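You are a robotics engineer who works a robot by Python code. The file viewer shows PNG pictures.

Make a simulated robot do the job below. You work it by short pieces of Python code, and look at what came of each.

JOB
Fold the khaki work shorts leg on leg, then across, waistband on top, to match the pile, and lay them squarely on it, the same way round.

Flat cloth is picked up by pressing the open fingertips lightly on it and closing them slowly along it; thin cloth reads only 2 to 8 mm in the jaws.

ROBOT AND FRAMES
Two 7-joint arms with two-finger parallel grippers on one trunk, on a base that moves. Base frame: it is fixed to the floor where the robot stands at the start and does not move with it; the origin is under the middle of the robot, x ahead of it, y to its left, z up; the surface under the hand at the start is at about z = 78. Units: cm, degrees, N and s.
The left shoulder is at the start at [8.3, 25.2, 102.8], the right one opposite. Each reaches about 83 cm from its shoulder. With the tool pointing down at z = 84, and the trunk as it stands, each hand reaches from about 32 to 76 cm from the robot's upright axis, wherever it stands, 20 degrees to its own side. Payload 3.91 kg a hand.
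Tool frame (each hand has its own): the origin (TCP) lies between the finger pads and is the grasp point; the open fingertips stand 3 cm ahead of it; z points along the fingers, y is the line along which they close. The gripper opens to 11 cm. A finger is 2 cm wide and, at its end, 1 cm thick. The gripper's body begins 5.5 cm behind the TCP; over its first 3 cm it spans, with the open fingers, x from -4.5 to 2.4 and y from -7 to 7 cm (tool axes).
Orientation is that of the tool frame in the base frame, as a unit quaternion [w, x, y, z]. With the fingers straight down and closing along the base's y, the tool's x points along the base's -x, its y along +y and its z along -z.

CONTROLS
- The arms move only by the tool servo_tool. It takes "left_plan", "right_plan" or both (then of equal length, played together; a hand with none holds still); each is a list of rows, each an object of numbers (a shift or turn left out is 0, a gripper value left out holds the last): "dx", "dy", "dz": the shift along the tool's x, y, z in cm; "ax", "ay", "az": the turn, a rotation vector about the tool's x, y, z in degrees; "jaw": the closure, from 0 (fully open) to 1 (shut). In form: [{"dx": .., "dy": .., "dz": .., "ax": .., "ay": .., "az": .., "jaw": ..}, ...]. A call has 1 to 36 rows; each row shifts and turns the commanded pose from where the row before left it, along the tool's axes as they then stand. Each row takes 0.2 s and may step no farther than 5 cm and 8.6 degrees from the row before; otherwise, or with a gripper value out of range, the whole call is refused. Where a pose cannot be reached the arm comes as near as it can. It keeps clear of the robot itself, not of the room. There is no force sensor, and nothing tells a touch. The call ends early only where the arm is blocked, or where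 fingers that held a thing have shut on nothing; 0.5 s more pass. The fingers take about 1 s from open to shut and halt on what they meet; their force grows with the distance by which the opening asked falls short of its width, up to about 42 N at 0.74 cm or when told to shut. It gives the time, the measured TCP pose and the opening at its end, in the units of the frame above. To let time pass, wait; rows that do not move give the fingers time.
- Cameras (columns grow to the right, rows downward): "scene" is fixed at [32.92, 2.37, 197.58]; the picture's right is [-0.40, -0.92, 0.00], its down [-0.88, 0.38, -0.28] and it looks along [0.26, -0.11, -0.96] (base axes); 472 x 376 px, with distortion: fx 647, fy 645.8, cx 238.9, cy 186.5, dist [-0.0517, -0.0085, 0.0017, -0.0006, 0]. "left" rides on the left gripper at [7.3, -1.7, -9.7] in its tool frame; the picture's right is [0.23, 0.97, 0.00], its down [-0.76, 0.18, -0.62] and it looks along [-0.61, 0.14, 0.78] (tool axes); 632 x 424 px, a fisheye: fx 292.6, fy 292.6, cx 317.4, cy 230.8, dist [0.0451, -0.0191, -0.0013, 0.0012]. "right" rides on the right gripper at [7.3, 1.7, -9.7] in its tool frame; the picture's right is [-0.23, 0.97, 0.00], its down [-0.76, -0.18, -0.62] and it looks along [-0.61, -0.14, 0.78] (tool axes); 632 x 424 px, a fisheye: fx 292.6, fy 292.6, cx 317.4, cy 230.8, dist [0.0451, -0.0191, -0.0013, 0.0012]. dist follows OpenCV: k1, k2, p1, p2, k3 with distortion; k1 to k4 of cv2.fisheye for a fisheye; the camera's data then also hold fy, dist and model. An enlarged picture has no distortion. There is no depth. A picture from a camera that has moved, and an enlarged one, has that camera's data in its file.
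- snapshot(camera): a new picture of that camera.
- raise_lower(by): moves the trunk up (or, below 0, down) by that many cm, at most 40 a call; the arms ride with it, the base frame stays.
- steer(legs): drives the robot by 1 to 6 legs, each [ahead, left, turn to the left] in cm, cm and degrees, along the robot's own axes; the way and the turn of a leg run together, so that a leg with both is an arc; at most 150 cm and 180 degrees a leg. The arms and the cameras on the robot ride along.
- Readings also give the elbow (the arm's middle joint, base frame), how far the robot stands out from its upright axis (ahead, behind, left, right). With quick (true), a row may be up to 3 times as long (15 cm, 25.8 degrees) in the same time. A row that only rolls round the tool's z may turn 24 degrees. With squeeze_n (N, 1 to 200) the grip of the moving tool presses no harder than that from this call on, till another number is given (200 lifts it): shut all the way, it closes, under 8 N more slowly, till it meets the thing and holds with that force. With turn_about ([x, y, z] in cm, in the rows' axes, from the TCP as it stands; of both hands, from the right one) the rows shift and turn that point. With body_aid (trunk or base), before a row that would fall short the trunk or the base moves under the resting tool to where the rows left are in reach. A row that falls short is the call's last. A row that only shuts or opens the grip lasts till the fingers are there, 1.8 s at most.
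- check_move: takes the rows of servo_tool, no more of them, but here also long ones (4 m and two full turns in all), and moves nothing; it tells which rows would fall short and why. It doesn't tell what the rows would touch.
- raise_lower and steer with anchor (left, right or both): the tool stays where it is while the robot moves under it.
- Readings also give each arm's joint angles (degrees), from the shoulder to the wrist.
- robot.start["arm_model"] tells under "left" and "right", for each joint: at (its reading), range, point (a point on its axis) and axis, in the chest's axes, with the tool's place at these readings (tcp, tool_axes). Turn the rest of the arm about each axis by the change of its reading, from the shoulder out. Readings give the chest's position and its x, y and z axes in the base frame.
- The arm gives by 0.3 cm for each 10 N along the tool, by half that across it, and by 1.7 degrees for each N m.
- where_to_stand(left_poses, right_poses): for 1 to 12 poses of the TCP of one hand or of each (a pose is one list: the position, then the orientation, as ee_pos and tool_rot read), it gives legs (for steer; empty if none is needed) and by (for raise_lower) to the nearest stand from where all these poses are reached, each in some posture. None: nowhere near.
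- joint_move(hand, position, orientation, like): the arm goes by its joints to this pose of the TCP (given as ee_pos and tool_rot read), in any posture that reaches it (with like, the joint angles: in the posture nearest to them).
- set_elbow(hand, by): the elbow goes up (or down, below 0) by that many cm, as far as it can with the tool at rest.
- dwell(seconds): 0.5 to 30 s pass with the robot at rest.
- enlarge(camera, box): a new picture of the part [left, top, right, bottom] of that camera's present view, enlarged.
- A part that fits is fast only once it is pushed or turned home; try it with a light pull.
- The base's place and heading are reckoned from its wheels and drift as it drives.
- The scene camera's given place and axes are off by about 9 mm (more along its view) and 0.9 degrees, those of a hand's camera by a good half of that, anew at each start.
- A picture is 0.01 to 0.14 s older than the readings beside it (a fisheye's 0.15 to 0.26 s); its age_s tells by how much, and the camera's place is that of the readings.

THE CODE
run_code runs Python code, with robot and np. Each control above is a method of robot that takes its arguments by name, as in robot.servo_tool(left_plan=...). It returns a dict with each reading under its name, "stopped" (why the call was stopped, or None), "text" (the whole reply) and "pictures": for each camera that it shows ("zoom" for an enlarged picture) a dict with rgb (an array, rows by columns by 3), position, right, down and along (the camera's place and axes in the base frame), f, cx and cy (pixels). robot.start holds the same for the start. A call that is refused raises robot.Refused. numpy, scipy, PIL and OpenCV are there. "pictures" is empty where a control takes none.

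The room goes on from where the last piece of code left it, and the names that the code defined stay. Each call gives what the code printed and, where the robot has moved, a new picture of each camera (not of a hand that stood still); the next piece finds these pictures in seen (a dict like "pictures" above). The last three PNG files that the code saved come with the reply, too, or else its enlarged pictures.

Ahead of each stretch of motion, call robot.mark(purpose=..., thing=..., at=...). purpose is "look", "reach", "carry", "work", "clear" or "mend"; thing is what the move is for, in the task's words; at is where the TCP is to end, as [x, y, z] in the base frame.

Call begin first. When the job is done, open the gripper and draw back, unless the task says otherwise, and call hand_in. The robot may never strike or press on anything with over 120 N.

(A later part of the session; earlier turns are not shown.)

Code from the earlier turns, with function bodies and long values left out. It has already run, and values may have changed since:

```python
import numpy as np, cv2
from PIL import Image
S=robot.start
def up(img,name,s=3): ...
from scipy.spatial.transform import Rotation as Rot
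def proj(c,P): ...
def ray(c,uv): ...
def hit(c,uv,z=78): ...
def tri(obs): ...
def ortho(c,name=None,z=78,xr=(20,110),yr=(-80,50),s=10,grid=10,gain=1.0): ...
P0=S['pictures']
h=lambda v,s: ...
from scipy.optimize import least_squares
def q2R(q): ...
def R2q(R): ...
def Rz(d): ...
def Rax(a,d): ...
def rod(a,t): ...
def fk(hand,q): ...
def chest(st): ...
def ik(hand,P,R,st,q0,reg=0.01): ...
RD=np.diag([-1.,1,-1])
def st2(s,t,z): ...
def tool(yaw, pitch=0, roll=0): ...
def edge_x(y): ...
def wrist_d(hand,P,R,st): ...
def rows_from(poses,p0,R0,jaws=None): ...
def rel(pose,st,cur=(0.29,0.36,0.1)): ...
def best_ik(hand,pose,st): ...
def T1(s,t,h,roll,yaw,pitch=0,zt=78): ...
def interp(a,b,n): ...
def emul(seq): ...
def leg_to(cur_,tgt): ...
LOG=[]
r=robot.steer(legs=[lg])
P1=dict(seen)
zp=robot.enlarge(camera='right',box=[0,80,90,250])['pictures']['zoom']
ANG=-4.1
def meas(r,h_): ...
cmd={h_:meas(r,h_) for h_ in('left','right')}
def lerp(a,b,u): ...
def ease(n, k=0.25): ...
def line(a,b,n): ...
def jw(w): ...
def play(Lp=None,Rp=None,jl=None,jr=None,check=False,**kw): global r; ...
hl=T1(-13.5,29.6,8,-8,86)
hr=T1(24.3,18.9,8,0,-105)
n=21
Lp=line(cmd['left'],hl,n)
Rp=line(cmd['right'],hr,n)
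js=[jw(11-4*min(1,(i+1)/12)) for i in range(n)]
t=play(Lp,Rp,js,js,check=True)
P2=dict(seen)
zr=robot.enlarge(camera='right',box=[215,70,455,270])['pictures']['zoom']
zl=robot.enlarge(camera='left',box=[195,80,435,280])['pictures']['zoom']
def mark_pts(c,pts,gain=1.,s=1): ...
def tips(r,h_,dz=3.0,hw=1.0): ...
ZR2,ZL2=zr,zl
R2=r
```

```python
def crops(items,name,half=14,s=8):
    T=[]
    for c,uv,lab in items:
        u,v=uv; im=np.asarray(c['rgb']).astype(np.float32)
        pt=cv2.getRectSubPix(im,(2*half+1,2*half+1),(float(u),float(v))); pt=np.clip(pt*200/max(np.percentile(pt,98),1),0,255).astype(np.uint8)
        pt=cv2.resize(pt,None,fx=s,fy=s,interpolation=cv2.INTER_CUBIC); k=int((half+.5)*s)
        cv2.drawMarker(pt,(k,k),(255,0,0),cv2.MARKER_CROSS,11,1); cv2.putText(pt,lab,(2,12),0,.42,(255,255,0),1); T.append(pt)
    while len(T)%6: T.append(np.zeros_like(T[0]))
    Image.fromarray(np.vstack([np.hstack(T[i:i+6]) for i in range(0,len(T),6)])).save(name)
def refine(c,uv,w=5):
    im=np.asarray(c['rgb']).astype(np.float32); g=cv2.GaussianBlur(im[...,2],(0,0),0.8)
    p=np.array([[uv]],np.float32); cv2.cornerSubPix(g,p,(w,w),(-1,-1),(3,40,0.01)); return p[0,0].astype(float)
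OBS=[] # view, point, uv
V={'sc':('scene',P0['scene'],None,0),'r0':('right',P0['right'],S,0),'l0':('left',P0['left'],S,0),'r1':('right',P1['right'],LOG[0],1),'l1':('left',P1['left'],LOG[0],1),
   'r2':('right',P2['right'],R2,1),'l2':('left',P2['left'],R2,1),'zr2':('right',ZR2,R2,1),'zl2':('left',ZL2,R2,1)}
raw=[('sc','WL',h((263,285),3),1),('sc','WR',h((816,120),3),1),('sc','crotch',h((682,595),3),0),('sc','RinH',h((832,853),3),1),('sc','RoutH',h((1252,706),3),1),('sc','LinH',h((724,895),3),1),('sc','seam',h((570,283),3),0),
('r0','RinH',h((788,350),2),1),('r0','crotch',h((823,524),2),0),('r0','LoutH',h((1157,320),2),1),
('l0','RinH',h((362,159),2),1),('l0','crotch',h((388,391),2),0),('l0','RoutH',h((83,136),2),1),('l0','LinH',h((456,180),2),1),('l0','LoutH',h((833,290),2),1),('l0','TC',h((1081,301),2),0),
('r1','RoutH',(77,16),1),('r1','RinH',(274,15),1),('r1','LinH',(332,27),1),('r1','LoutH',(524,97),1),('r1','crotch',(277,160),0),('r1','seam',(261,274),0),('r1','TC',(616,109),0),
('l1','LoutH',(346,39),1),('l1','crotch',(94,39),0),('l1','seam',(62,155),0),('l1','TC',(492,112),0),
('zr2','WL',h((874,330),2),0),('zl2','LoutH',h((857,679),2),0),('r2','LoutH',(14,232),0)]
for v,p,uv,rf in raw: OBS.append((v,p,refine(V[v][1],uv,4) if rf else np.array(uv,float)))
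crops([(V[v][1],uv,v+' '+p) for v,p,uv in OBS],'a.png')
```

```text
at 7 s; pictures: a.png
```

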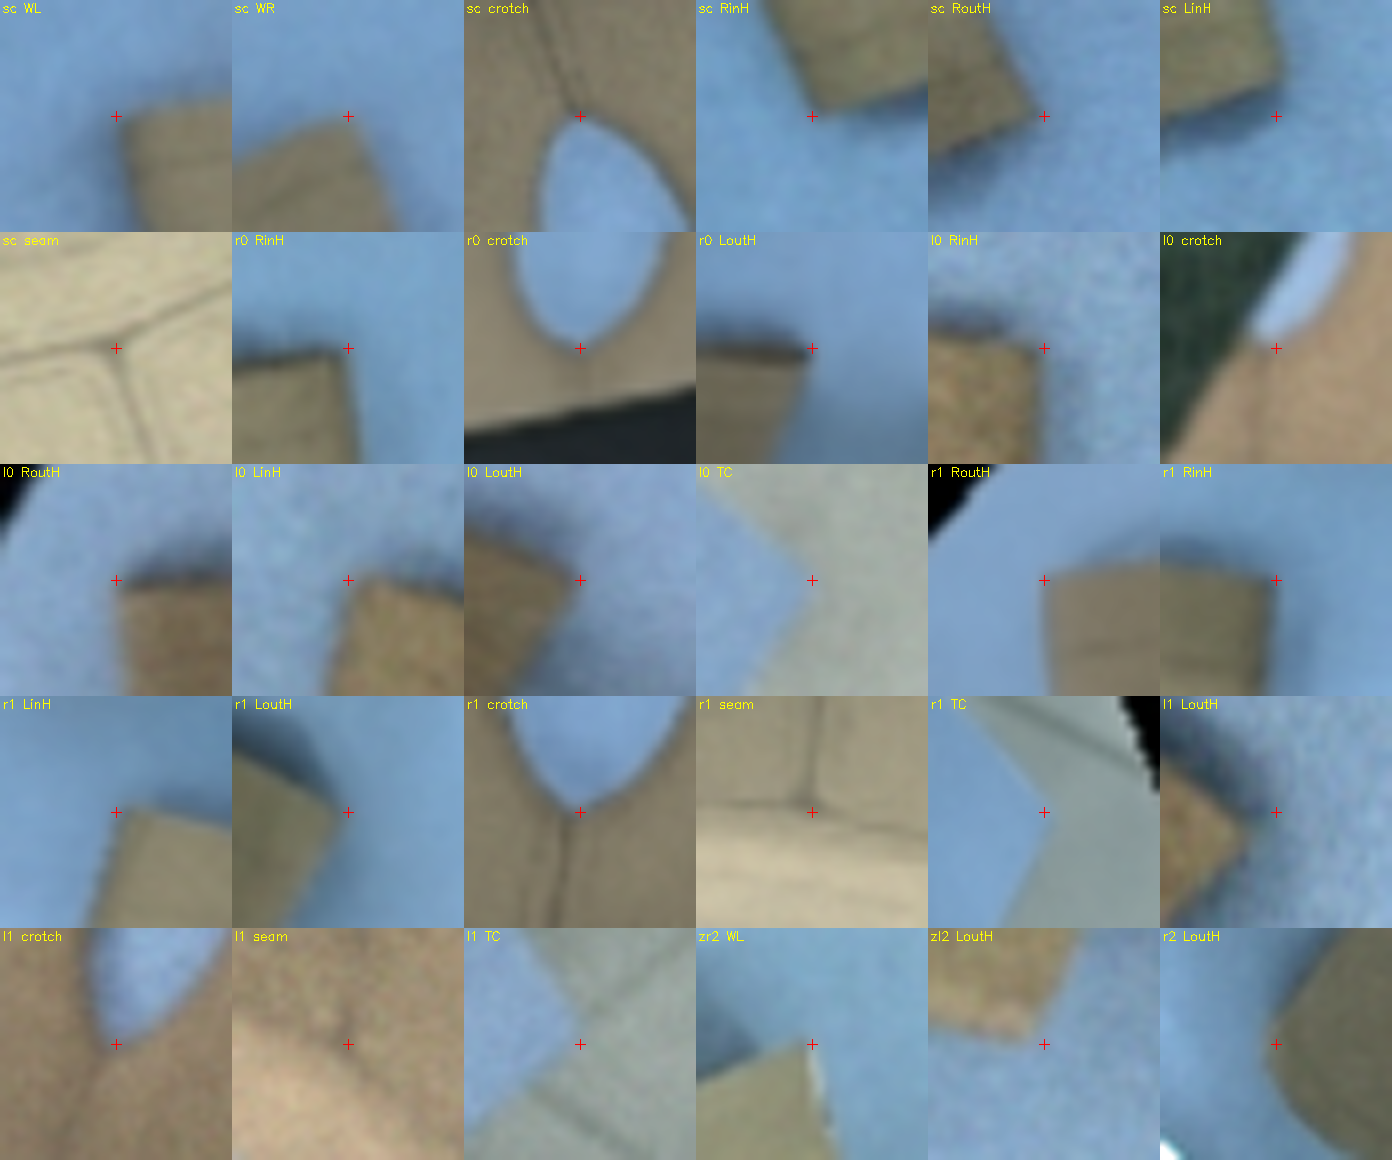

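```python
cor={('sc','WL'):(1,.3),('sc','WR'):(.3,0),('sc','RinH'):(.7,-.3),('sc','RoutH'):(-.8,0),('sc','LinH'):(1,-3.8),('r0','RinH'):(-1.2,.8),('r0','LoutH'):(0,1),('l0','RinH'):(-.3,0),('l0','crotch'):(-1.3,-.5),('l0','RoutH'):(.3,.8),('l0','LinH'):(1,-.5),('l0','LoutH'):(-.4,-.3),('r1','LinH'):(1,-1),('r1','LoutH'):(-.5,0),('r1','crotch'):(-1,0),('r1','seam'):(-.5,-1),('r1','TC'):(1,0),('l1','LoutH'):(-3.5,2),('l1','TC'):(0,-2),('zl2','LoutH'):(-2,0)}
OB=[(v,p,uv+np.array(cor.get((v,p),(0,0)))) for v,p,uv in OBS if v!='r2']
TIP=[('zr2',(1,-3.5),(238,761)),('zr2',(-1,-3.5),(296,893)),('zr2',(1,3.5),(882,617)),('zr2',(-1,3.5),(893,775)),
     ('zl2',(1,-3.5),(280,527)),('zl2',(-1,-3.5),(273,690)),('zl2',(1,3.5),(986,675)),('zl2',(-1,3.5),(920,823))]
def adj(c,e):
    M=np.c_[c['right'],c['down'],c['along']]; M2=M@Rot.from_rotvec(np.radians(e[3:6])).as_matrix()
    d=dict(c); d['position']=c['position']+M@e[:3]; d['right'],d['down'],d['along']=M2.T; return d
def shiftcam(c,e,piv):
    R=Rot.from_rotvec(np.radians(e[3:6])).as_matrix(); d=dict(c); d['position']=R@(c['position']-piv)+piv+e[:3]
    for k in('right','down','along'): d[k]=R@c[k]
    return d
names=sorted({p for _,p,_ in OB})
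init={n:hit(V[[v for v,p,_ in OB if p==n][0]][1],[uv for v,p,uv in OB if p==n][0],78.3)[0] for n in names}
def unpack(x):
    E={'scene':x[0:6],'right':x[6:12],'left':x[12:18]}; b0=x[18:21]; zt,dz,hw=x[21:24]
    post={('right',0):x[24:30],('left',0):x[30:36]}
    return E,b0,zt,dz,hw,post,{n:x[36+3*i:39+3*i] for i,n in enumerate(names)}
def camof(v,x):
    E,b0,zt,dz,hw,post,pt=unpack(x); kind,c,rr_,stn=V[v]; c=adj(c,E[kind])
    if v in('r0','l0','r1','l1'): c=shiftcam(c,post[(kind,0)],c['position'])
    if stn==0 and kind!='scene': c=shiftcam(c,np.r_[b0[:2],0,0,0,b0[2]],np.zeros(3))
    return c
def res(x):
    E,b0,zt,dz,hw,post,pt=unpack(x); o=[]
    C={v:camof(v,x) for v in V}
    for v,p,uv in OB: o+=list((proj(C[v],pt[p][None])[0]-uv)/(2.0 if v[0]=='z' else 0.8))
    for v,(sx,y),uv in TIP:
        p,R=meas(V[v][2],V[v][0]); o+=list((proj(C[v],(p+R@np.array([sx*hw,y,dz]))[None])[0]-h(uv,2))/2.0)
    o+=list(E['scene']/[.7,.7,1.2,.6,.6,.6])+list(E['right']/[.35,.35,.45,.4,.4,.4])+list(E['left']/[.35,.35,.45,.4,.4,.4])+list(b0/[.4,.4,.4])
    for k in post: o+=list(post[k]/[.25,.25,.25,.3,.3,.3])
    o+=[(dz-3)/.1,(hw-1)/.1,(zt-78)/1]
    for n in names: o.append((pt[n][2]-zt-(0 if n=='TC' else 0.5))/(.05 if n=='TC' else .2))
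    return np.array(o)
x0=np.r_[np.zeros(21),78,3,1,np.zeros(12),np.concatenate([init[n] for n in names])]
sol=least_squares(res,x0); X=sol.x; E,b0,zt,dz_,hw_,post,PT=unpack(X)
cov=np.linalg.inv(sol.jac.T@sol.jac); print('cost',sol.cost,len(sol.fun),'zt',zt,np.sqrt(cov[21,21]),dz_,hw_)
for k in E: print(k,E[k].round(2))
print(b0.round(2),{k:v.round(2) for k,v in post.items()})
for i,n in enumerate(names): print(n,PT[n].round(2),np.sqrt(np.diag(cov)[36+3*i:39+3*i]).round(2))
print(sol.fun[:2*len(OB)+16].round(1))
```

```text
cost 23.464570540884047 119 zt 77.7218013172486 0.3330569877419232 2.977515593718177 0.9241503030742863
scene [-0.24 -0.4   1.64  0.28  0.31 -0.16]
right [-0.48  0.09 -0.02 -0.22  0.05  0.54]
left [ 0.29  0.21  1.02  0.29 -0.05  0.26]
[0.45 0.01 0.01] {('right', 0): array([ 0.24,  0.21,  0.22,  0.26, -0.13, -0.24]), ('left', 0): array([ 0.01,  0.13, -0.12,  0.12,  0.06, -0.44])}
LinH [46.17 -4.34 78.18] [0.17 0.15 0.37]
LoutH [48.46 23.94 78.34] [0.11 0.14 0.35]
RinH [ 45.71 -11.02  78.08] [0.19 0.18 0.35]
RoutH [ 43.68 -39.14  78.31] [0.27 0.37 0.37]
TC [41.99 47.39 77.72] [0.21 0.37 0.34]
WL [94.69  7.93 78.39] [0.08 0.12 0.36]
WR [ 92.03 -30.73  78.22] [0.32 0.34 0.39]
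crotch [64.49 -9.08 78.06] [0.16 0.17 0.36]
seam [ 87.16 -10.76  78.25] [0.25 0.21 0.37]
[ 0.9  1.  -0.  -0.  -1.1 -0.2 -0.1  0.8  0.5  0.2  0.1 -1.4 -0.3 -0.6
  0.8  0.3 -0.2  0.8 -1.2 -0.2  0.1  0.3  0.1 -0.6  0.6  0.1 -0.2 -0.4
  0.3 -0.  -0.3 -0.   0.1  0.2 -0.9 -0.2  0.6 -0.4  0.2  0.5  0.3 -0.2
  0.3 -0.4  0.5  0.3  0.2  1.4 -1.  -0.5 -0.2 -0.4  0.  -0.2  0.3 -0.3
  0.9 -0.4  0.   0.1 -0.1  0.4 -0.4  0.4 -0.1 -0.9  0.5 -0.3 -0.4  1.4
 -0.7 -0.3  0.  -0.4]
at 7 s; pictures: none, as the robot has not moved
```

```python
CAL=E
def cal(c,k): return adj(c,CAL[k])
O=np.array([64.5,-9.1,0]);ANG=-4.4;A=Rz(ANG)[:,0];L=Rz(ANG)[:,1];ZT=77.7
def T1(s,t,h,roll,yaw,pitch=0):
    R=Rz(ANG)@Rax([0,1,0],-pitch)@Rax([1,0,0],roll)@Rz(yaw)@RD
    return (st2(s,t,ZT+h)-3*R[:,2],R)
def toST(p): d=np.asarray(p)-O; return np.array([d@A,d@L,np.asarray(p)[...,2]-ZT]).T
gl=lambda hh:T1(-13.2,29.2,hh,-5,86); gr=lambda hh:T1(23.65,18.3,hh,0,-105)
Lp=line(cmd['left'],gl(1.6),5)+[gl(1.0),gl(0.65),gl(0.4),gl(0.4)]
Rp=line(cmd['right'],gr(1.6),5)+[gr(1.0),gr(0.6),gr(0.3),gr(0.3)]
play(Lp,Rp)
def handzoom(gl_=2.0,gr_=1.3):
    a=robot.enlarge(camera='right',box=[215,70,455,270])['pictures']['zoom'];b=robot.enlarge(camera='left',box=[195,80,435,280])['pictures']['zoom']
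    f=lambda c:np.clip(c['rgb'].astype(float)*215/np.percentile(c['rgb'],99),0,255).astype(np.uint8)
    Image.fromarray(np.hstack([f(a),f(b)])).save('a.png'); return a,b
ZR3,ZL3=handzoom();R3=r
```

```text
t 8.6 stopped None base [18.25, 1.67, 21.2] chest [24.2, 3.92, 103.99]
left [53.56 21.32 81.49] err [-0.04  0.03  0.4 ] [0.07 0.22 0.03] grip 7.0 [137.7, 24.4, -108.9, 119.1, -82.9, 68.2, -28.6]
right [89.42  7.36 81.03] err [-0.06  0.03  0.03] [0.19 0.13 0.02] grip 7.0 [127.5, 19.0, -104.9, 50.1, -78.4, 81.3, -19.4]
at 9 s; pictures: scene, right, left, a.png
```

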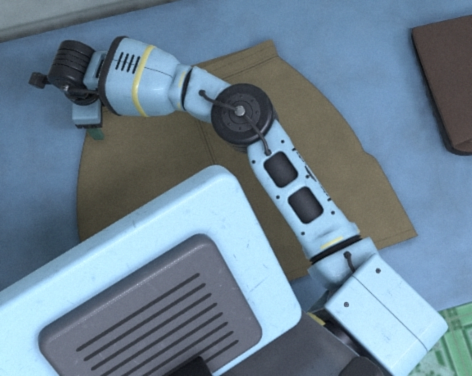

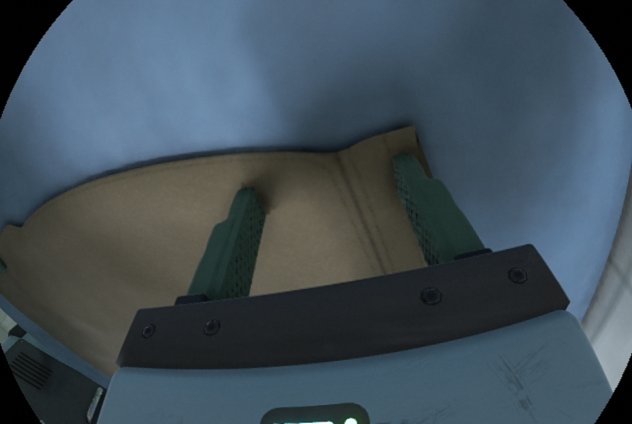

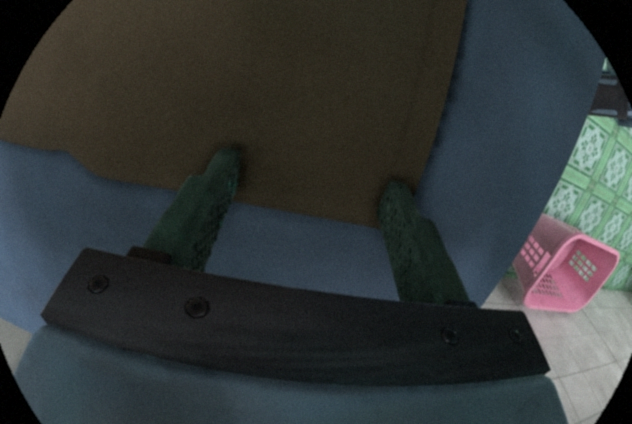

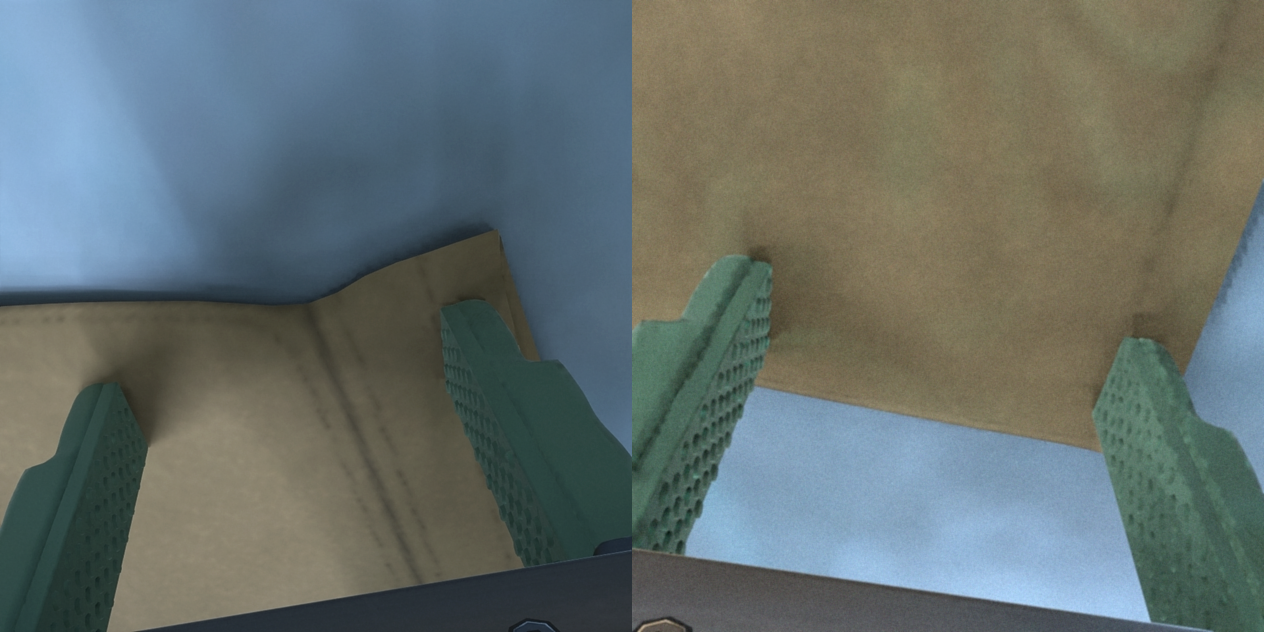

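```python
def pinch_path(p0,dirv,w0,ws,dz):
    # keep one finger still: TCP shifts by half the closing along dirv
    return [(p0[0]+dirv*(w0-w)/2+np.array([0,0,dz]),p0[1]) for w in ws]
GL0=cmd['left'];GR0=cmd['right']
dL=GL0[1][:,1]*np.sign(GL0[1][:,1]@A); dR=-GR0[1][:,1]*np.sign(GR0[1][:,1]@A); dL[2]=0;dR[2]=0
ws=[7,7,6.6,6.2,5.8,5.4,5.0,4.6,4.2]
play(pinch_path(GL0,dL,7,ws,0.15),pinch_path(GR0,dR,7,ws,-0.25),[jw(w) for w in ws],[jw(w) for w in ws])
ZR4,ZL4=handzoom()
```

```text
t 10.7 stopped None base [18.25, 1.67, 21.2] chest [24.19, 3.91, 103.99]
left [54.87 21.06 81.5 ] err [-0.11 -0.02  0.26] [0.15 0.14 0.03] grip 4.16 [137.2, 23.1, -108.4, 116.2, -82.4, 68.8, -30.2]
right [88.14  7.72 80.91] err [-0.02 -0.08  0.16] [-0.08 -0.48 -0.23] grip 4.1 [128.1, 20.4, -105.4, 55.4, -79.3, 80.5, -15.3]
at 11 s; pictures: scene, right, left, a.png
```

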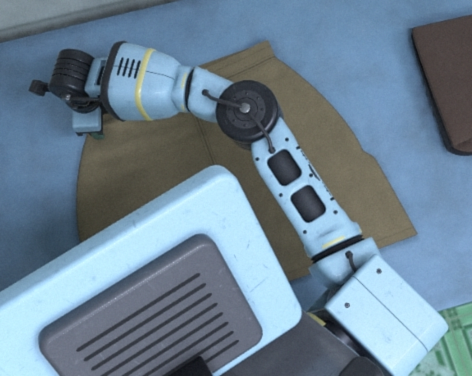

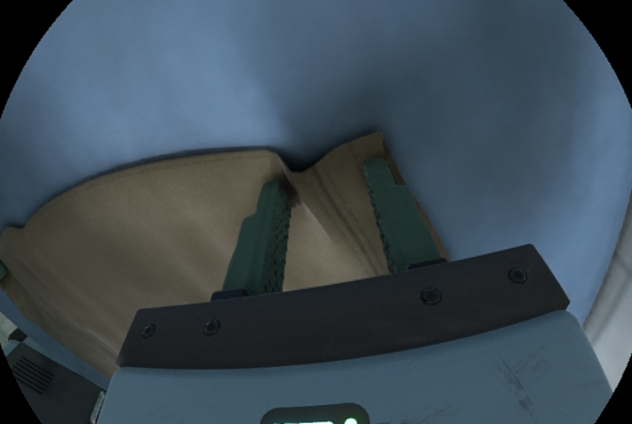

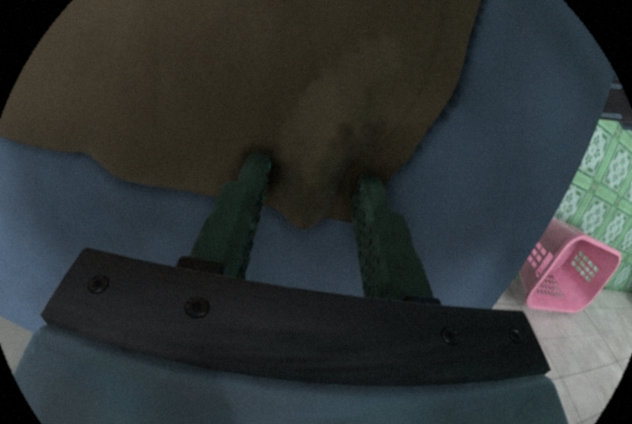

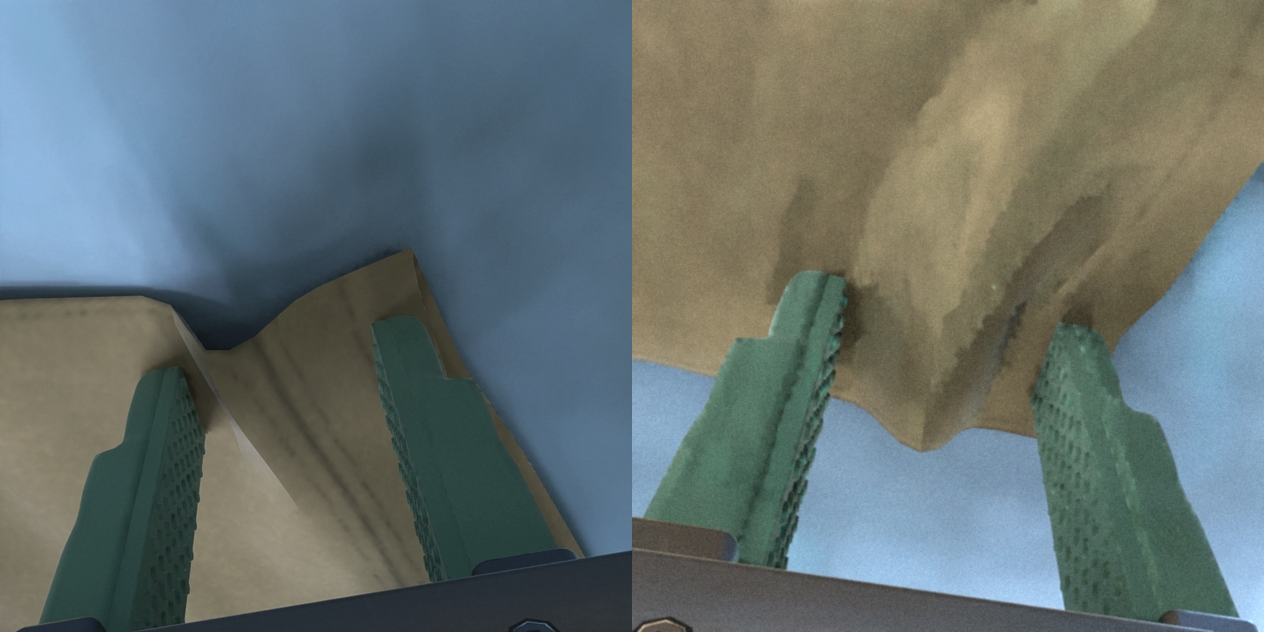

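```python
ws=[3.8,3.4,3.0,2.6,2.2,1.8,1.4,1.0,0.6,0.6,0.6]
js=[jw(w) for w in ws[:-3]]+[0.96,1.0,1.0]
play(pinch_path(GL0,dL,7,ws,0.2),pinch_path(GR0,dR,7,ws,-0.25),js,js)
ZR5,ZL5=handzoom()
```

```text
t 13.4 stopped None base [18.26, 1.67, 21.2] chest [24.19, 3.9, 103.99]
left [56.72 20.81 81.51] err [-0.04 -0.01  0.22] [0.23 0.21 0.03] grip 0.43 [136.5, 21.3, -107.8, 111.9, -81.4, 69.6, -32.8]
right [86.45  8.33 80.99] err [-0.02 -0.06  0.24] [-0.05 -0.32  0.02] grip 0.4 [128.7, 21.5, -105.4, 60.6, -79.7, 80.2, -11.7]
at 13 s; pictures: scene, right, left, a.png
```

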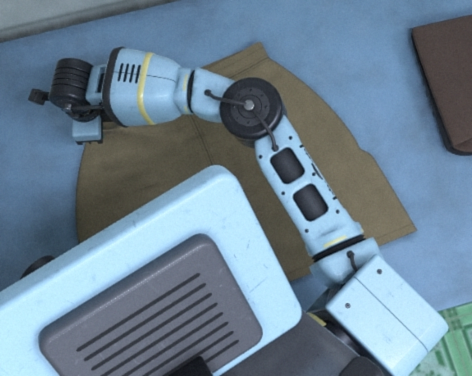

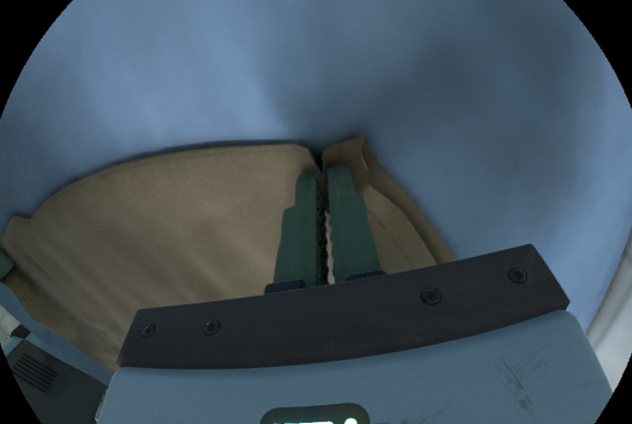

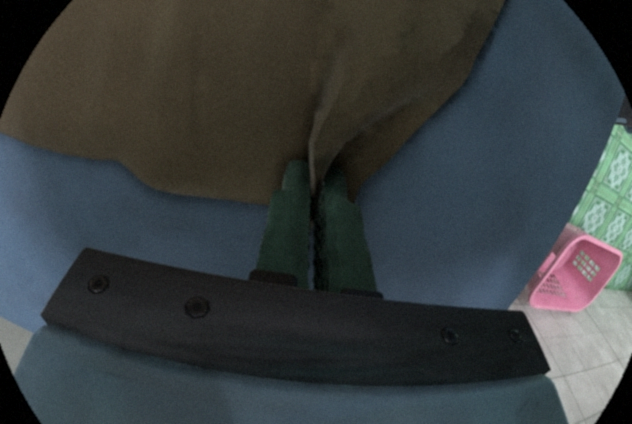

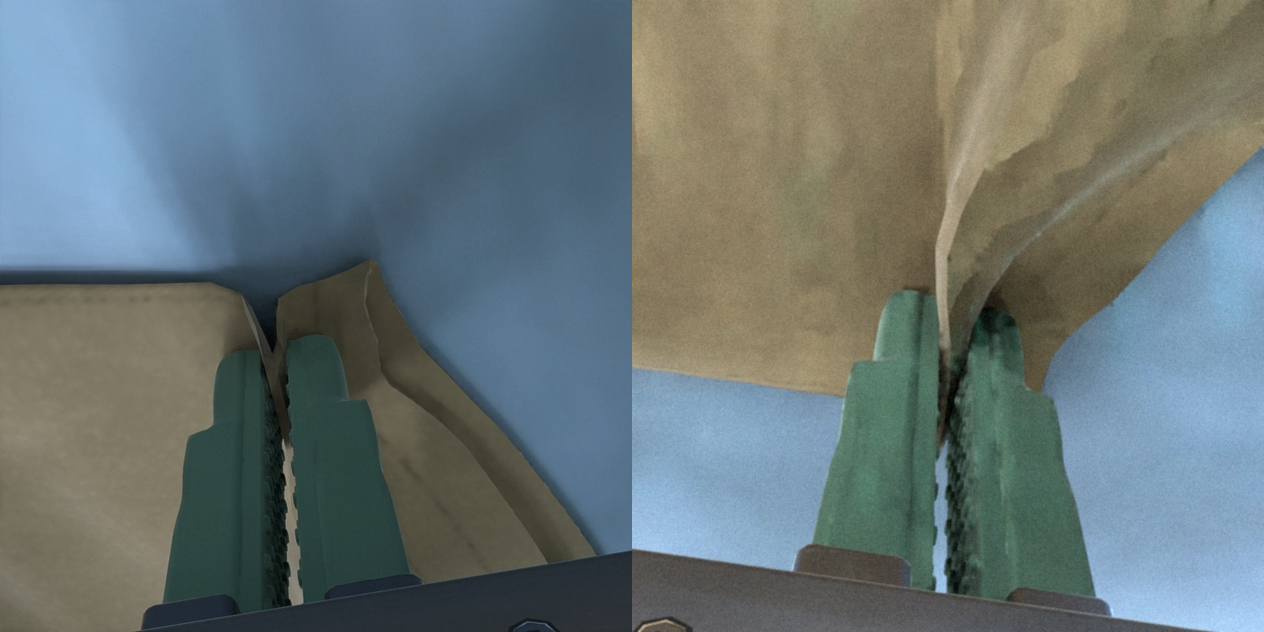

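```python
def cmask(im):
    im=im.astype(float); return (((im[...,0]-im[...,2])>2)&(im[...,1]>im[...,2]+2)&(im.sum(-1)>60)).astype(np.uint8)
XR=(35,105);YR=(-85,35)
im0=ortho(cal(P0['scene'],'scene'),None,z=78.2,xr=XR,yr=YR,grid=0); cs,_=cv2.findContours(cv2.morphologyEx(cmask(im0),cv2.MORPH_OPEN,np.ones((3,3))),cv2.RETR_EXTERNAL,cv2.CHAIN_APPROX_NONE); C0=max(cs,key=len)
def scene_map(name='a.png',pic=None,z=78.2,outline=True):
    pic=pic or seen['scene']
    im=ortho(cal(pic,'scene'),None,z=z,xr=XR,yr=YR,grid=10,gain=1.25)
    if outline: cv2.drawContours(im,[C0],-1,(255,60,60),1)
    Image.fromarray(im).save(name)
scene_map()
print(toST(meas(r,'left')[0]),toST(meas(r,'right')[0]))
```

```text
[-10.05173654  29.22497378   3.81      ] [20.54809525 19.06261214  3.29      ]
at 13 s; pictures: a.png
```

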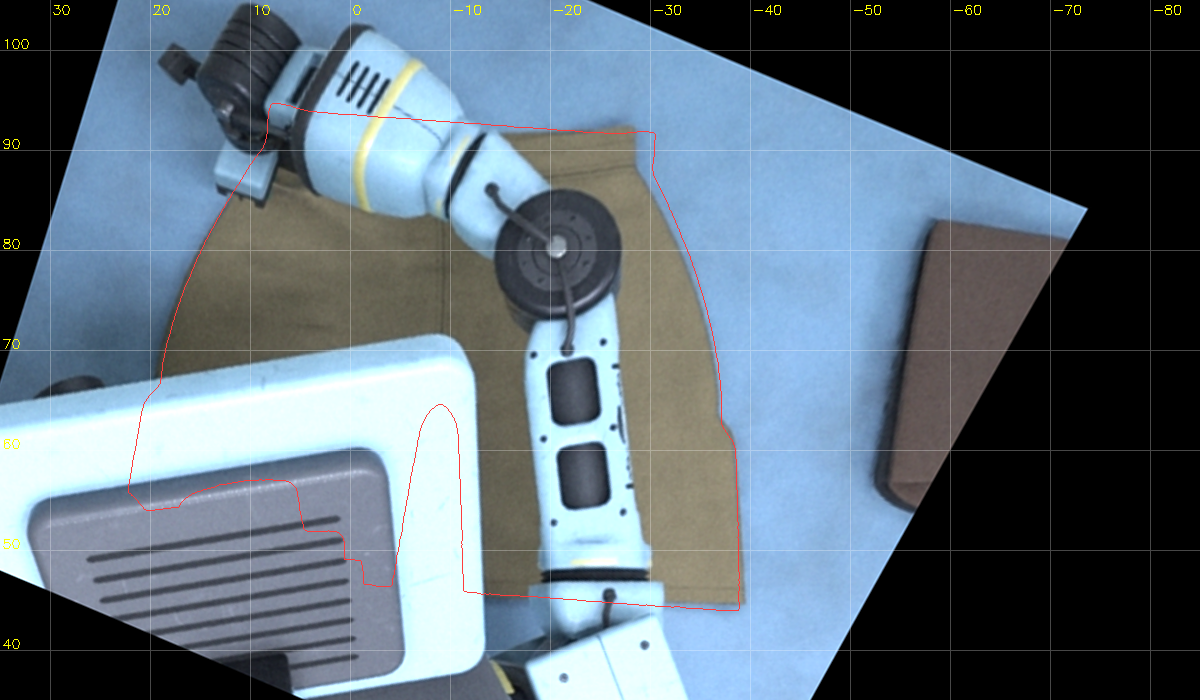

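```python
def tipST(pose): return toST(pose[0]+3*pose[1][:,2])
def arc(a,b,n,k=0.25):
    ta,tb=tipST(a),tipST(b); ra,rb=np.hypot(ta[1],ta[2]),np.hypot(tb[1],tb[2]); pa,pb=np.arctan2(ta[2],ta[1]),np.arctan2(tb[2],tb[1]); out=[]
    for u in ease(n,k):
        R=lerp(a,b,u)[1]; rr_=ra+(rb-ra)*u; ph=pa+(pb-pa)*u
        out.append((st2(ta[0]+(tb[0]-ta[0])*u,rr_*np.cos(ph),ZT+rr_*np.sin(ph))-3*R[:,2],R))
    return out
ml=T1(-10,18,19,5,90); mr=T1(20.3,15,10,28,-95,8)
Lp=arc(cmd['left'],ml,12);Rp=arc(cmd['right'],mr,12)
print([round(float(np.linalg.norm(tipST(a)-tipST(b))),1) for a,b in zip(Lp,Rp)])
t=play(Lp,Rp,check=True)
if 'every row' in t:
    robot.mark(purpose='work',thing='khaki work shorts, fold leg on leg',at=[float(v) for v in T1(20.3,-19,1.5,50,-80,10)[0]])
    play(Lp,Rp); scene_map()
```

```text
[32.1, 32.0, 32.0, 31.9, 31.9, 31.9, 31.8, 31.8, 31.8, 31.8, 31.8, 31.8]
left_plan 12 max step 2.21 1.04
right_plan 12 max step 1.1 3.04
every row is in reach
t 16.2 stopped None base [18.25, 1.67, 21.2] chest [24.28, 3.96, 103.86]
left [55.81  9.37 99.68] err [-0.08  0.02 -0.01] [-0.22 -0.21  0.01] grip 0.41 [153.7, 1.3, -90.7, 97.5, -62.6, 90.9, -20.8]
right [85.4   2.9  90.33] err [-0.02 -0.02  0.01] [-0.09 -0.1   0.09] grip 0.4 [133.9, 48.9, -96.9, 90.6, -79.1, 61.7, -21.2]
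at 16 s; pictures: scene, right, left, a.png
```

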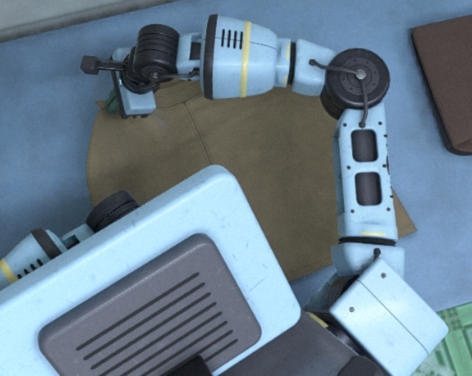

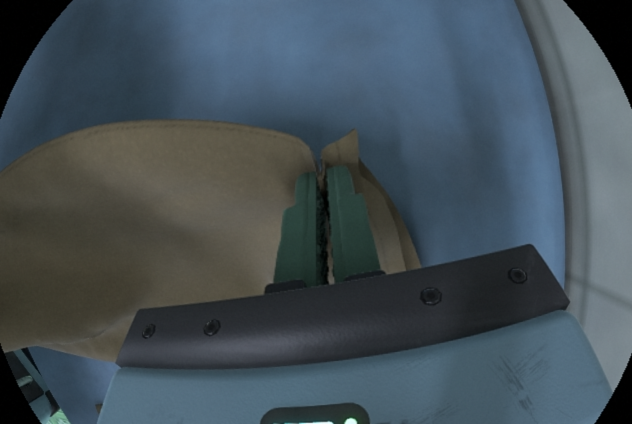

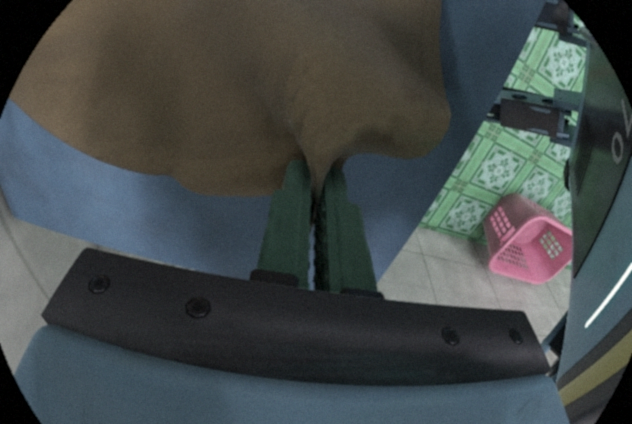

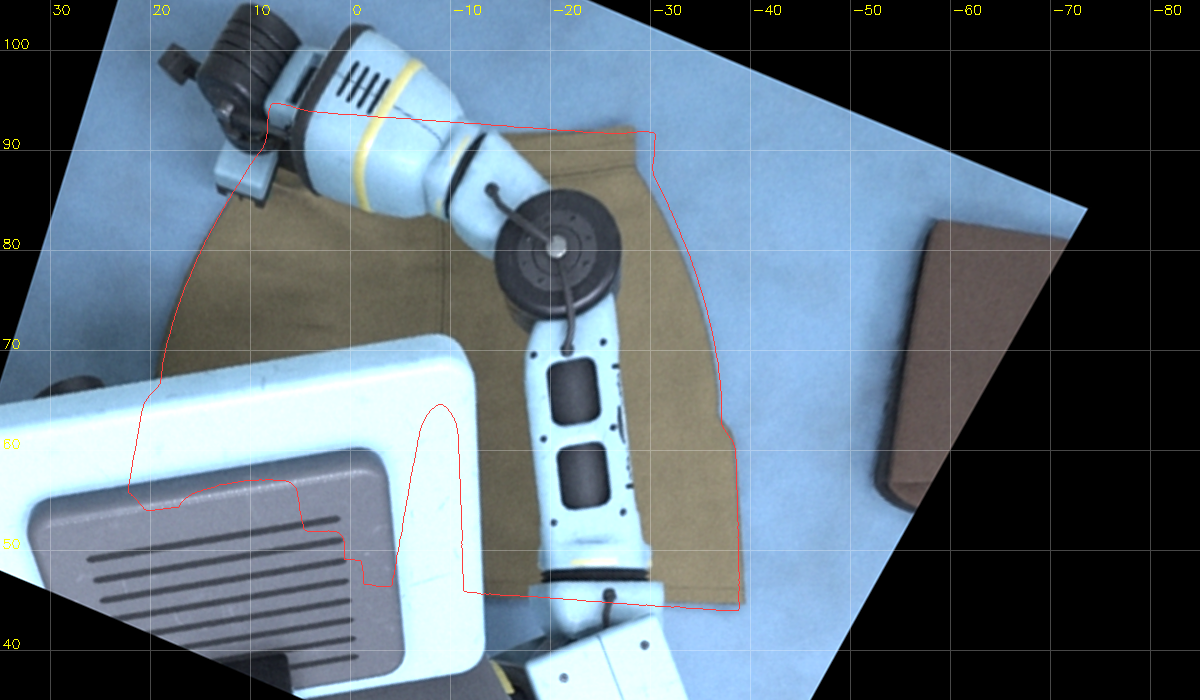

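```python
print(r['time'],r['pictures'].keys(),len(LOG))
sn=robot.snapshot(camera='scene'); print(sn['text'][:700])
scene_map('a.png',sn['pictures']['scene'])
def wide(name='b.png'):
    a=robot.enlarge(camera='right',box=[0,0,632,424])['pictures']['zoom'];b=robot.enlarge(camera='left',box=[0,0,632,424])['pictures']['zoom']
    f=lambda c:np.clip(255*(c['rgb'].astype(float)/np.percentile(c['rgb'],99))**0.75,0,255).astype(np.uint8)
    Image.fromarray(cv2.resize(np.hstack([f(a)[:430],f(b)[:430]]),None,fx=1.4,fy=1.4,interpolation=cv2.INTER_CUBIC)).save(name); return a,b
WR6,WL6=wide()
```

```text
16.2 dict_keys([]) 6
taken
at 17 s; pictures: a.png, b.png
```

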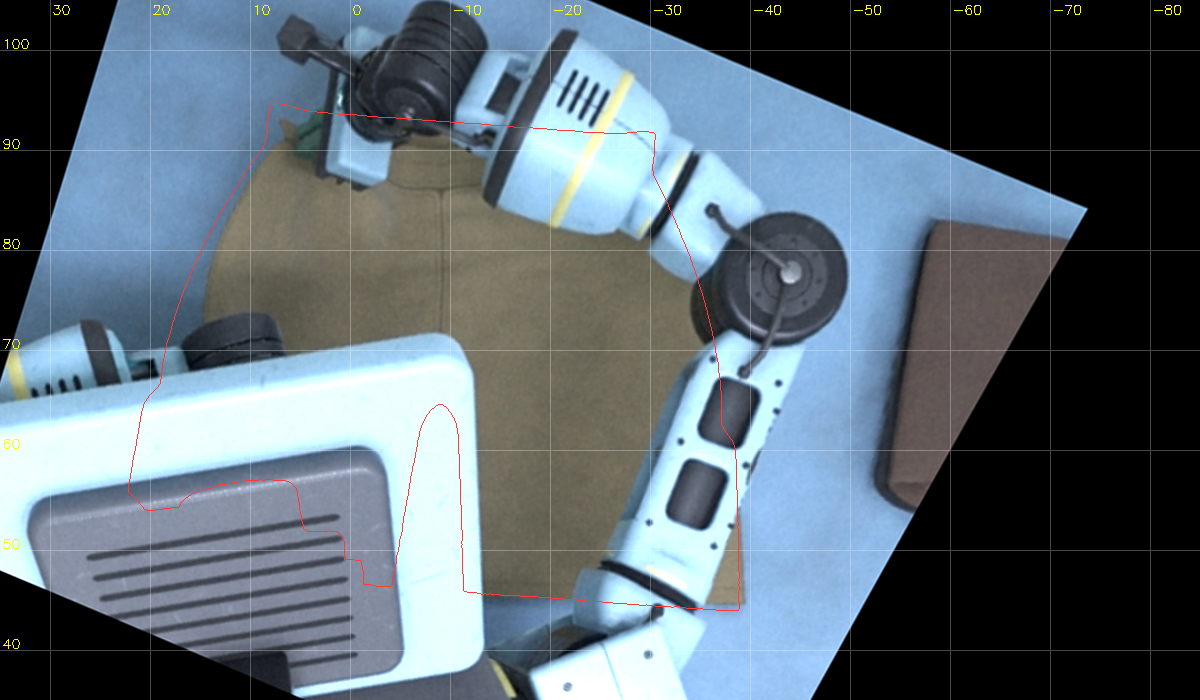

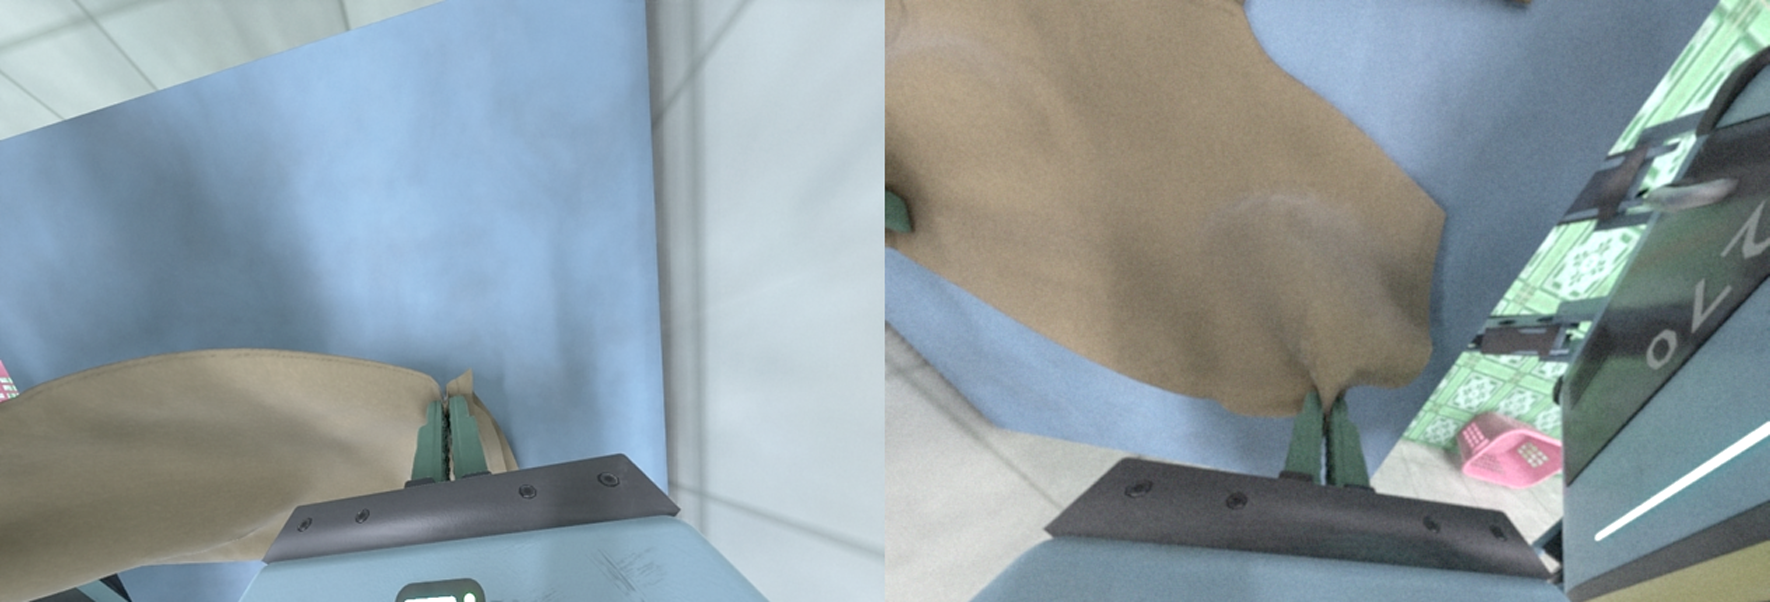

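```python
O=np.array([64.4,-9.0,0]);ANG=-1.6;A=Rz(ANG)[:,0];L=Rz(ANG)[:,1]
def base(r): return r['robot x, y, heading']
def steer_to(tgt,**kw):
    global r
    lg=leg_to(base(r),tgt); r=robot.steer(legs=[lg],**kw); LOG.append(r)
    for h_ in('left','right'): cmd[h_]=meas(r,h_)
    print('leg',np.round(lg,1),'t',r['time'],'stopped',r['stopped'],'base',base(r))
    for h_ in('left','right'): print(h_,cmd[h_][0],'tip',tipST(cmd[h_]).round(1),'grip',r[h_+'_grip_width'],r[h_+'_joint angles'])
def snap(k='scene'): return robot.snapshot(camera=k)['pictures'][k]
b=base(r)
steer_to((b[0]-1.5,b[1]-28.5,b[2]))
scene_map('a.png',snap()); WR7,WL7=wide()
```

```text
leg [-11.7 -26.    0. ] t 19.5 stopped None base [16.74, -26.93, 21.6]
left [ 54.47 -18.68  99.65] tip [-9.6 -9.7 19. ] grip 0.41 [153.7, 1.3, -90.7, 97.5, -62.6, 90.8, -20.8]
right [ 84.05 -24.96  90.3 ] tip [ 20.5 -14.   10. ] grip 0.4 [133.9, 48.9, -96.9, 90.6, -79.1, 61.7, -21.2]
at 20 s; pictures: scene, right, left, a.png, b.png
```

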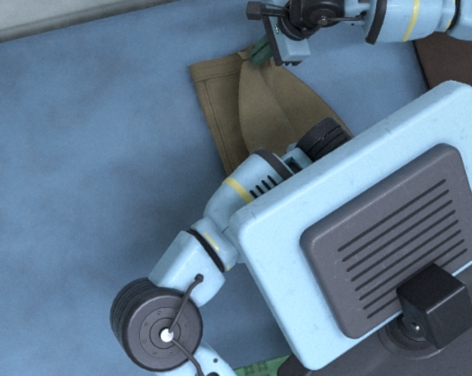

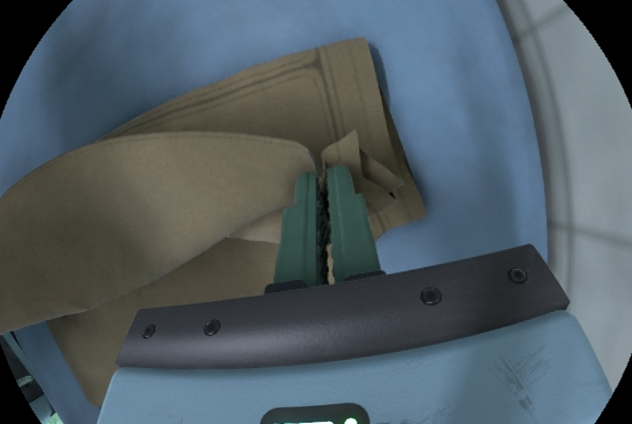

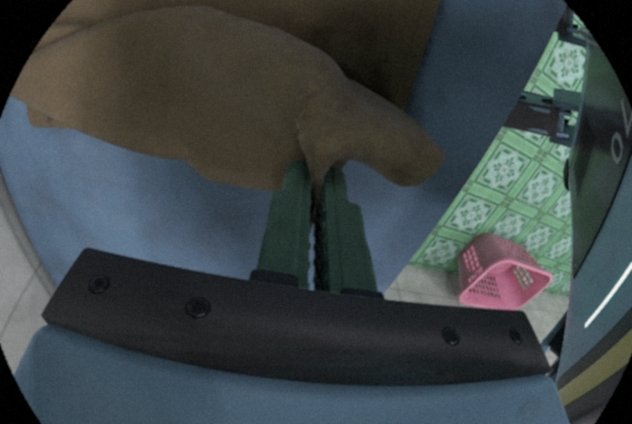

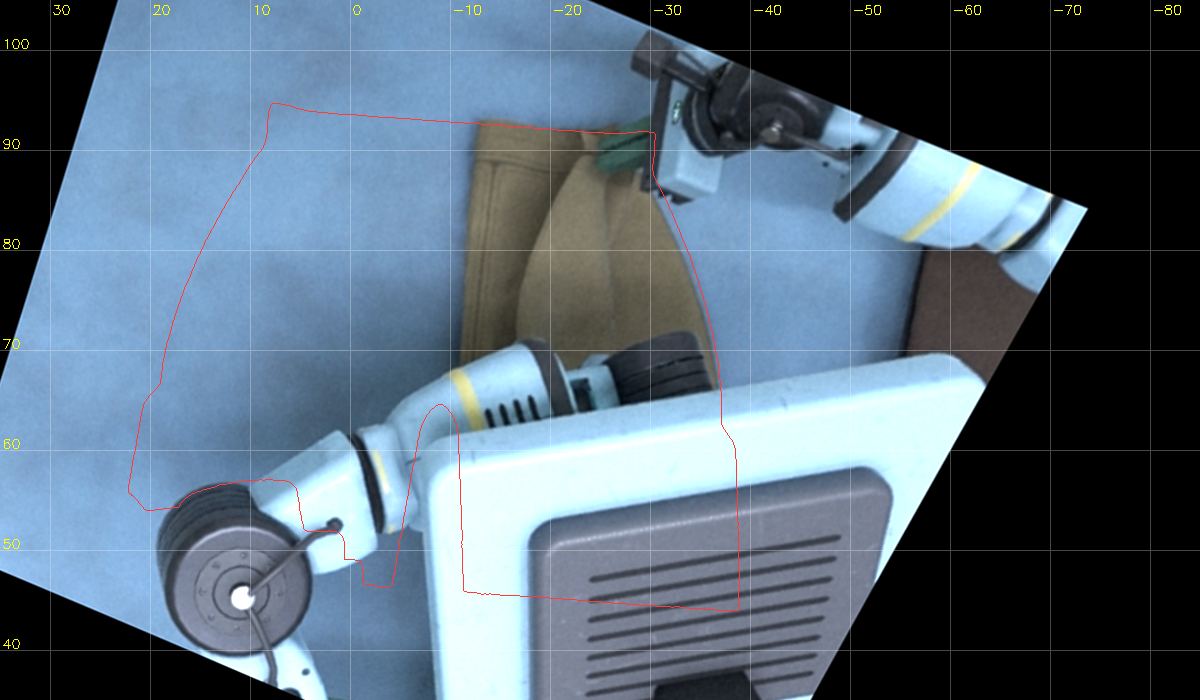

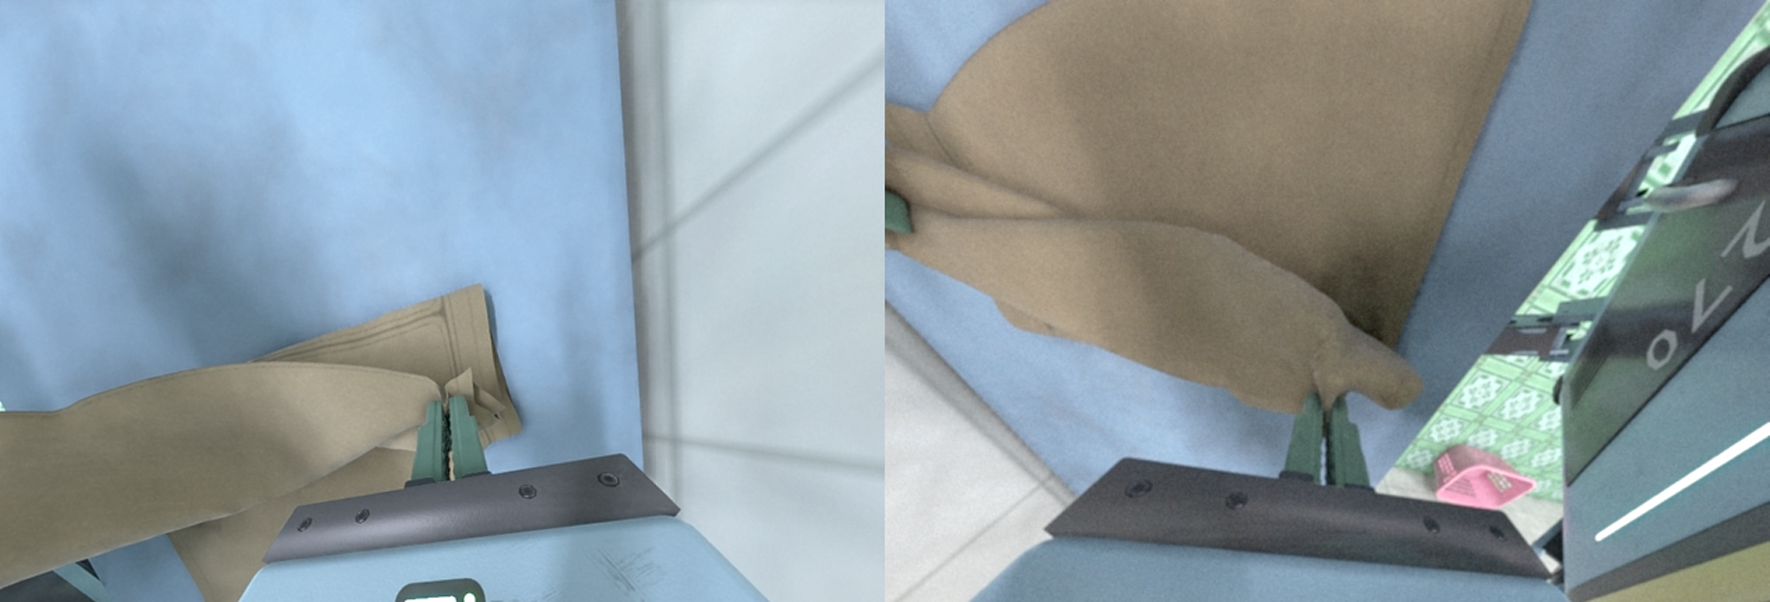

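```python
P7=dict(seen); cr=cal(P7['right'],'right'); cl=cal(P7['left'],'left')
print('WR lower',hit(cr,(424,216),78.3).round(1),toST(hit(cr,(424,216),78.3)[0]).round(1))
print('fold corner',tri([(cr,(364,38)),(cal(P7['scene'],'scene'),(191,63))]))
print('seam junction',tri([(cr,(320,58)),(cal(P7['scene'],'scene'),(203,79))]))
print('RoutH',hit(cr,(92,406),78.3).round(1), hit(cal(WL7,'left'),((1530-885)/1.4,0),78.3).round(1))
Image.fromarray(np.hstack([ortho(cr,None,z=78.3,xr=(35,100),yr=(-50,0),s=12,grid=5,gain=1.4),ortho(cal(WL7,'left'),None,z=78.3,xr=(35,100),yr=(-50,0),s=12,grid=5,gain=1.8)])).save('a.png')
def feas(hand,pose,st,q0):
    q,e,ea,pts=ik(hand,pose[0],pose[1],st,np.array(q0,float),reg=0.003); return q,e+ea*0.3,pts
import itertools
for rollL,pitchL in ((50,10),(60,15),(70,20),(80,25)):
    out=[]
    for y,hd in itertools.product((-40,-45,-50,-55,-60),(5,15,25,35)):
        st=(edge_x(y)-13,y,hd)
        ql,el,pl=feas('left',T1(-10,-25,9,rollL,90,0) if pitchL==0 else (lambda p:p)(T1(-10,-25,9,rollL,90,pitchL)),st,[140,0,-95,95,-90,100,-10])
        if el>0.3: continue
        qr,er,pr=feas('right',T1(20.5,-15,8,75,-90,0),st,[115,20,-80,60,-80,45,-60])
        if er<0.3: out.append((y,hd,ql.round().astype(int).tolist(),round(pr[3][2])))
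    print(rollL,pitchL,out)
```

```text
WR lower [[ 91.8 -29.1  78.3]] [ 27.9 -19.3   0.6]
fold corner (array([ 92.05546086, -13.40525504,  80.04065026]), [np.float64(0.31403017053409793), np.float64(0.3140301705340919)])
seam junction (array([ 87.84870092, -14.20550609,  80.46829766]), [np.float64(0.16188735349105632), np.float64(0.1618873534910515)])
RoutH [[ 43.7 -39.7  78.3]] [[ 44.4 -39.9  78.3]]
50 10 [(-40, 5, [148, -14, -112, 96, -71, 112, 9], 93), (-45, 15, [147, -16, -111, 95, -79, 112, 0], 91), (-50, 15, [146, -8, -112, 102, -83, 112, -1], 94), (-50, 25, [145, -18, -109, 92, -88, 112, -9], 91), (-55, 25, [144, -10, -110, 97, -93, 112, -12], 92), (-55, 35, [141, -20, -107, 87, -99, 112, -21], 91), (-60, 35, [143, -14, -110, 90, -100, 108, -23], 92)]
60 15 [(-50, 15, [150, -16, -120, 98, -80, 112, 4], 94), (-55, 25, [148, -18, -118, 95, -90, 112, -6], 92), (-60, 35, [144, -20, -115, 89, -102, 112, -17], 92)]
70 20 []
80 25 []
at 20 s; pictures: a.png
```

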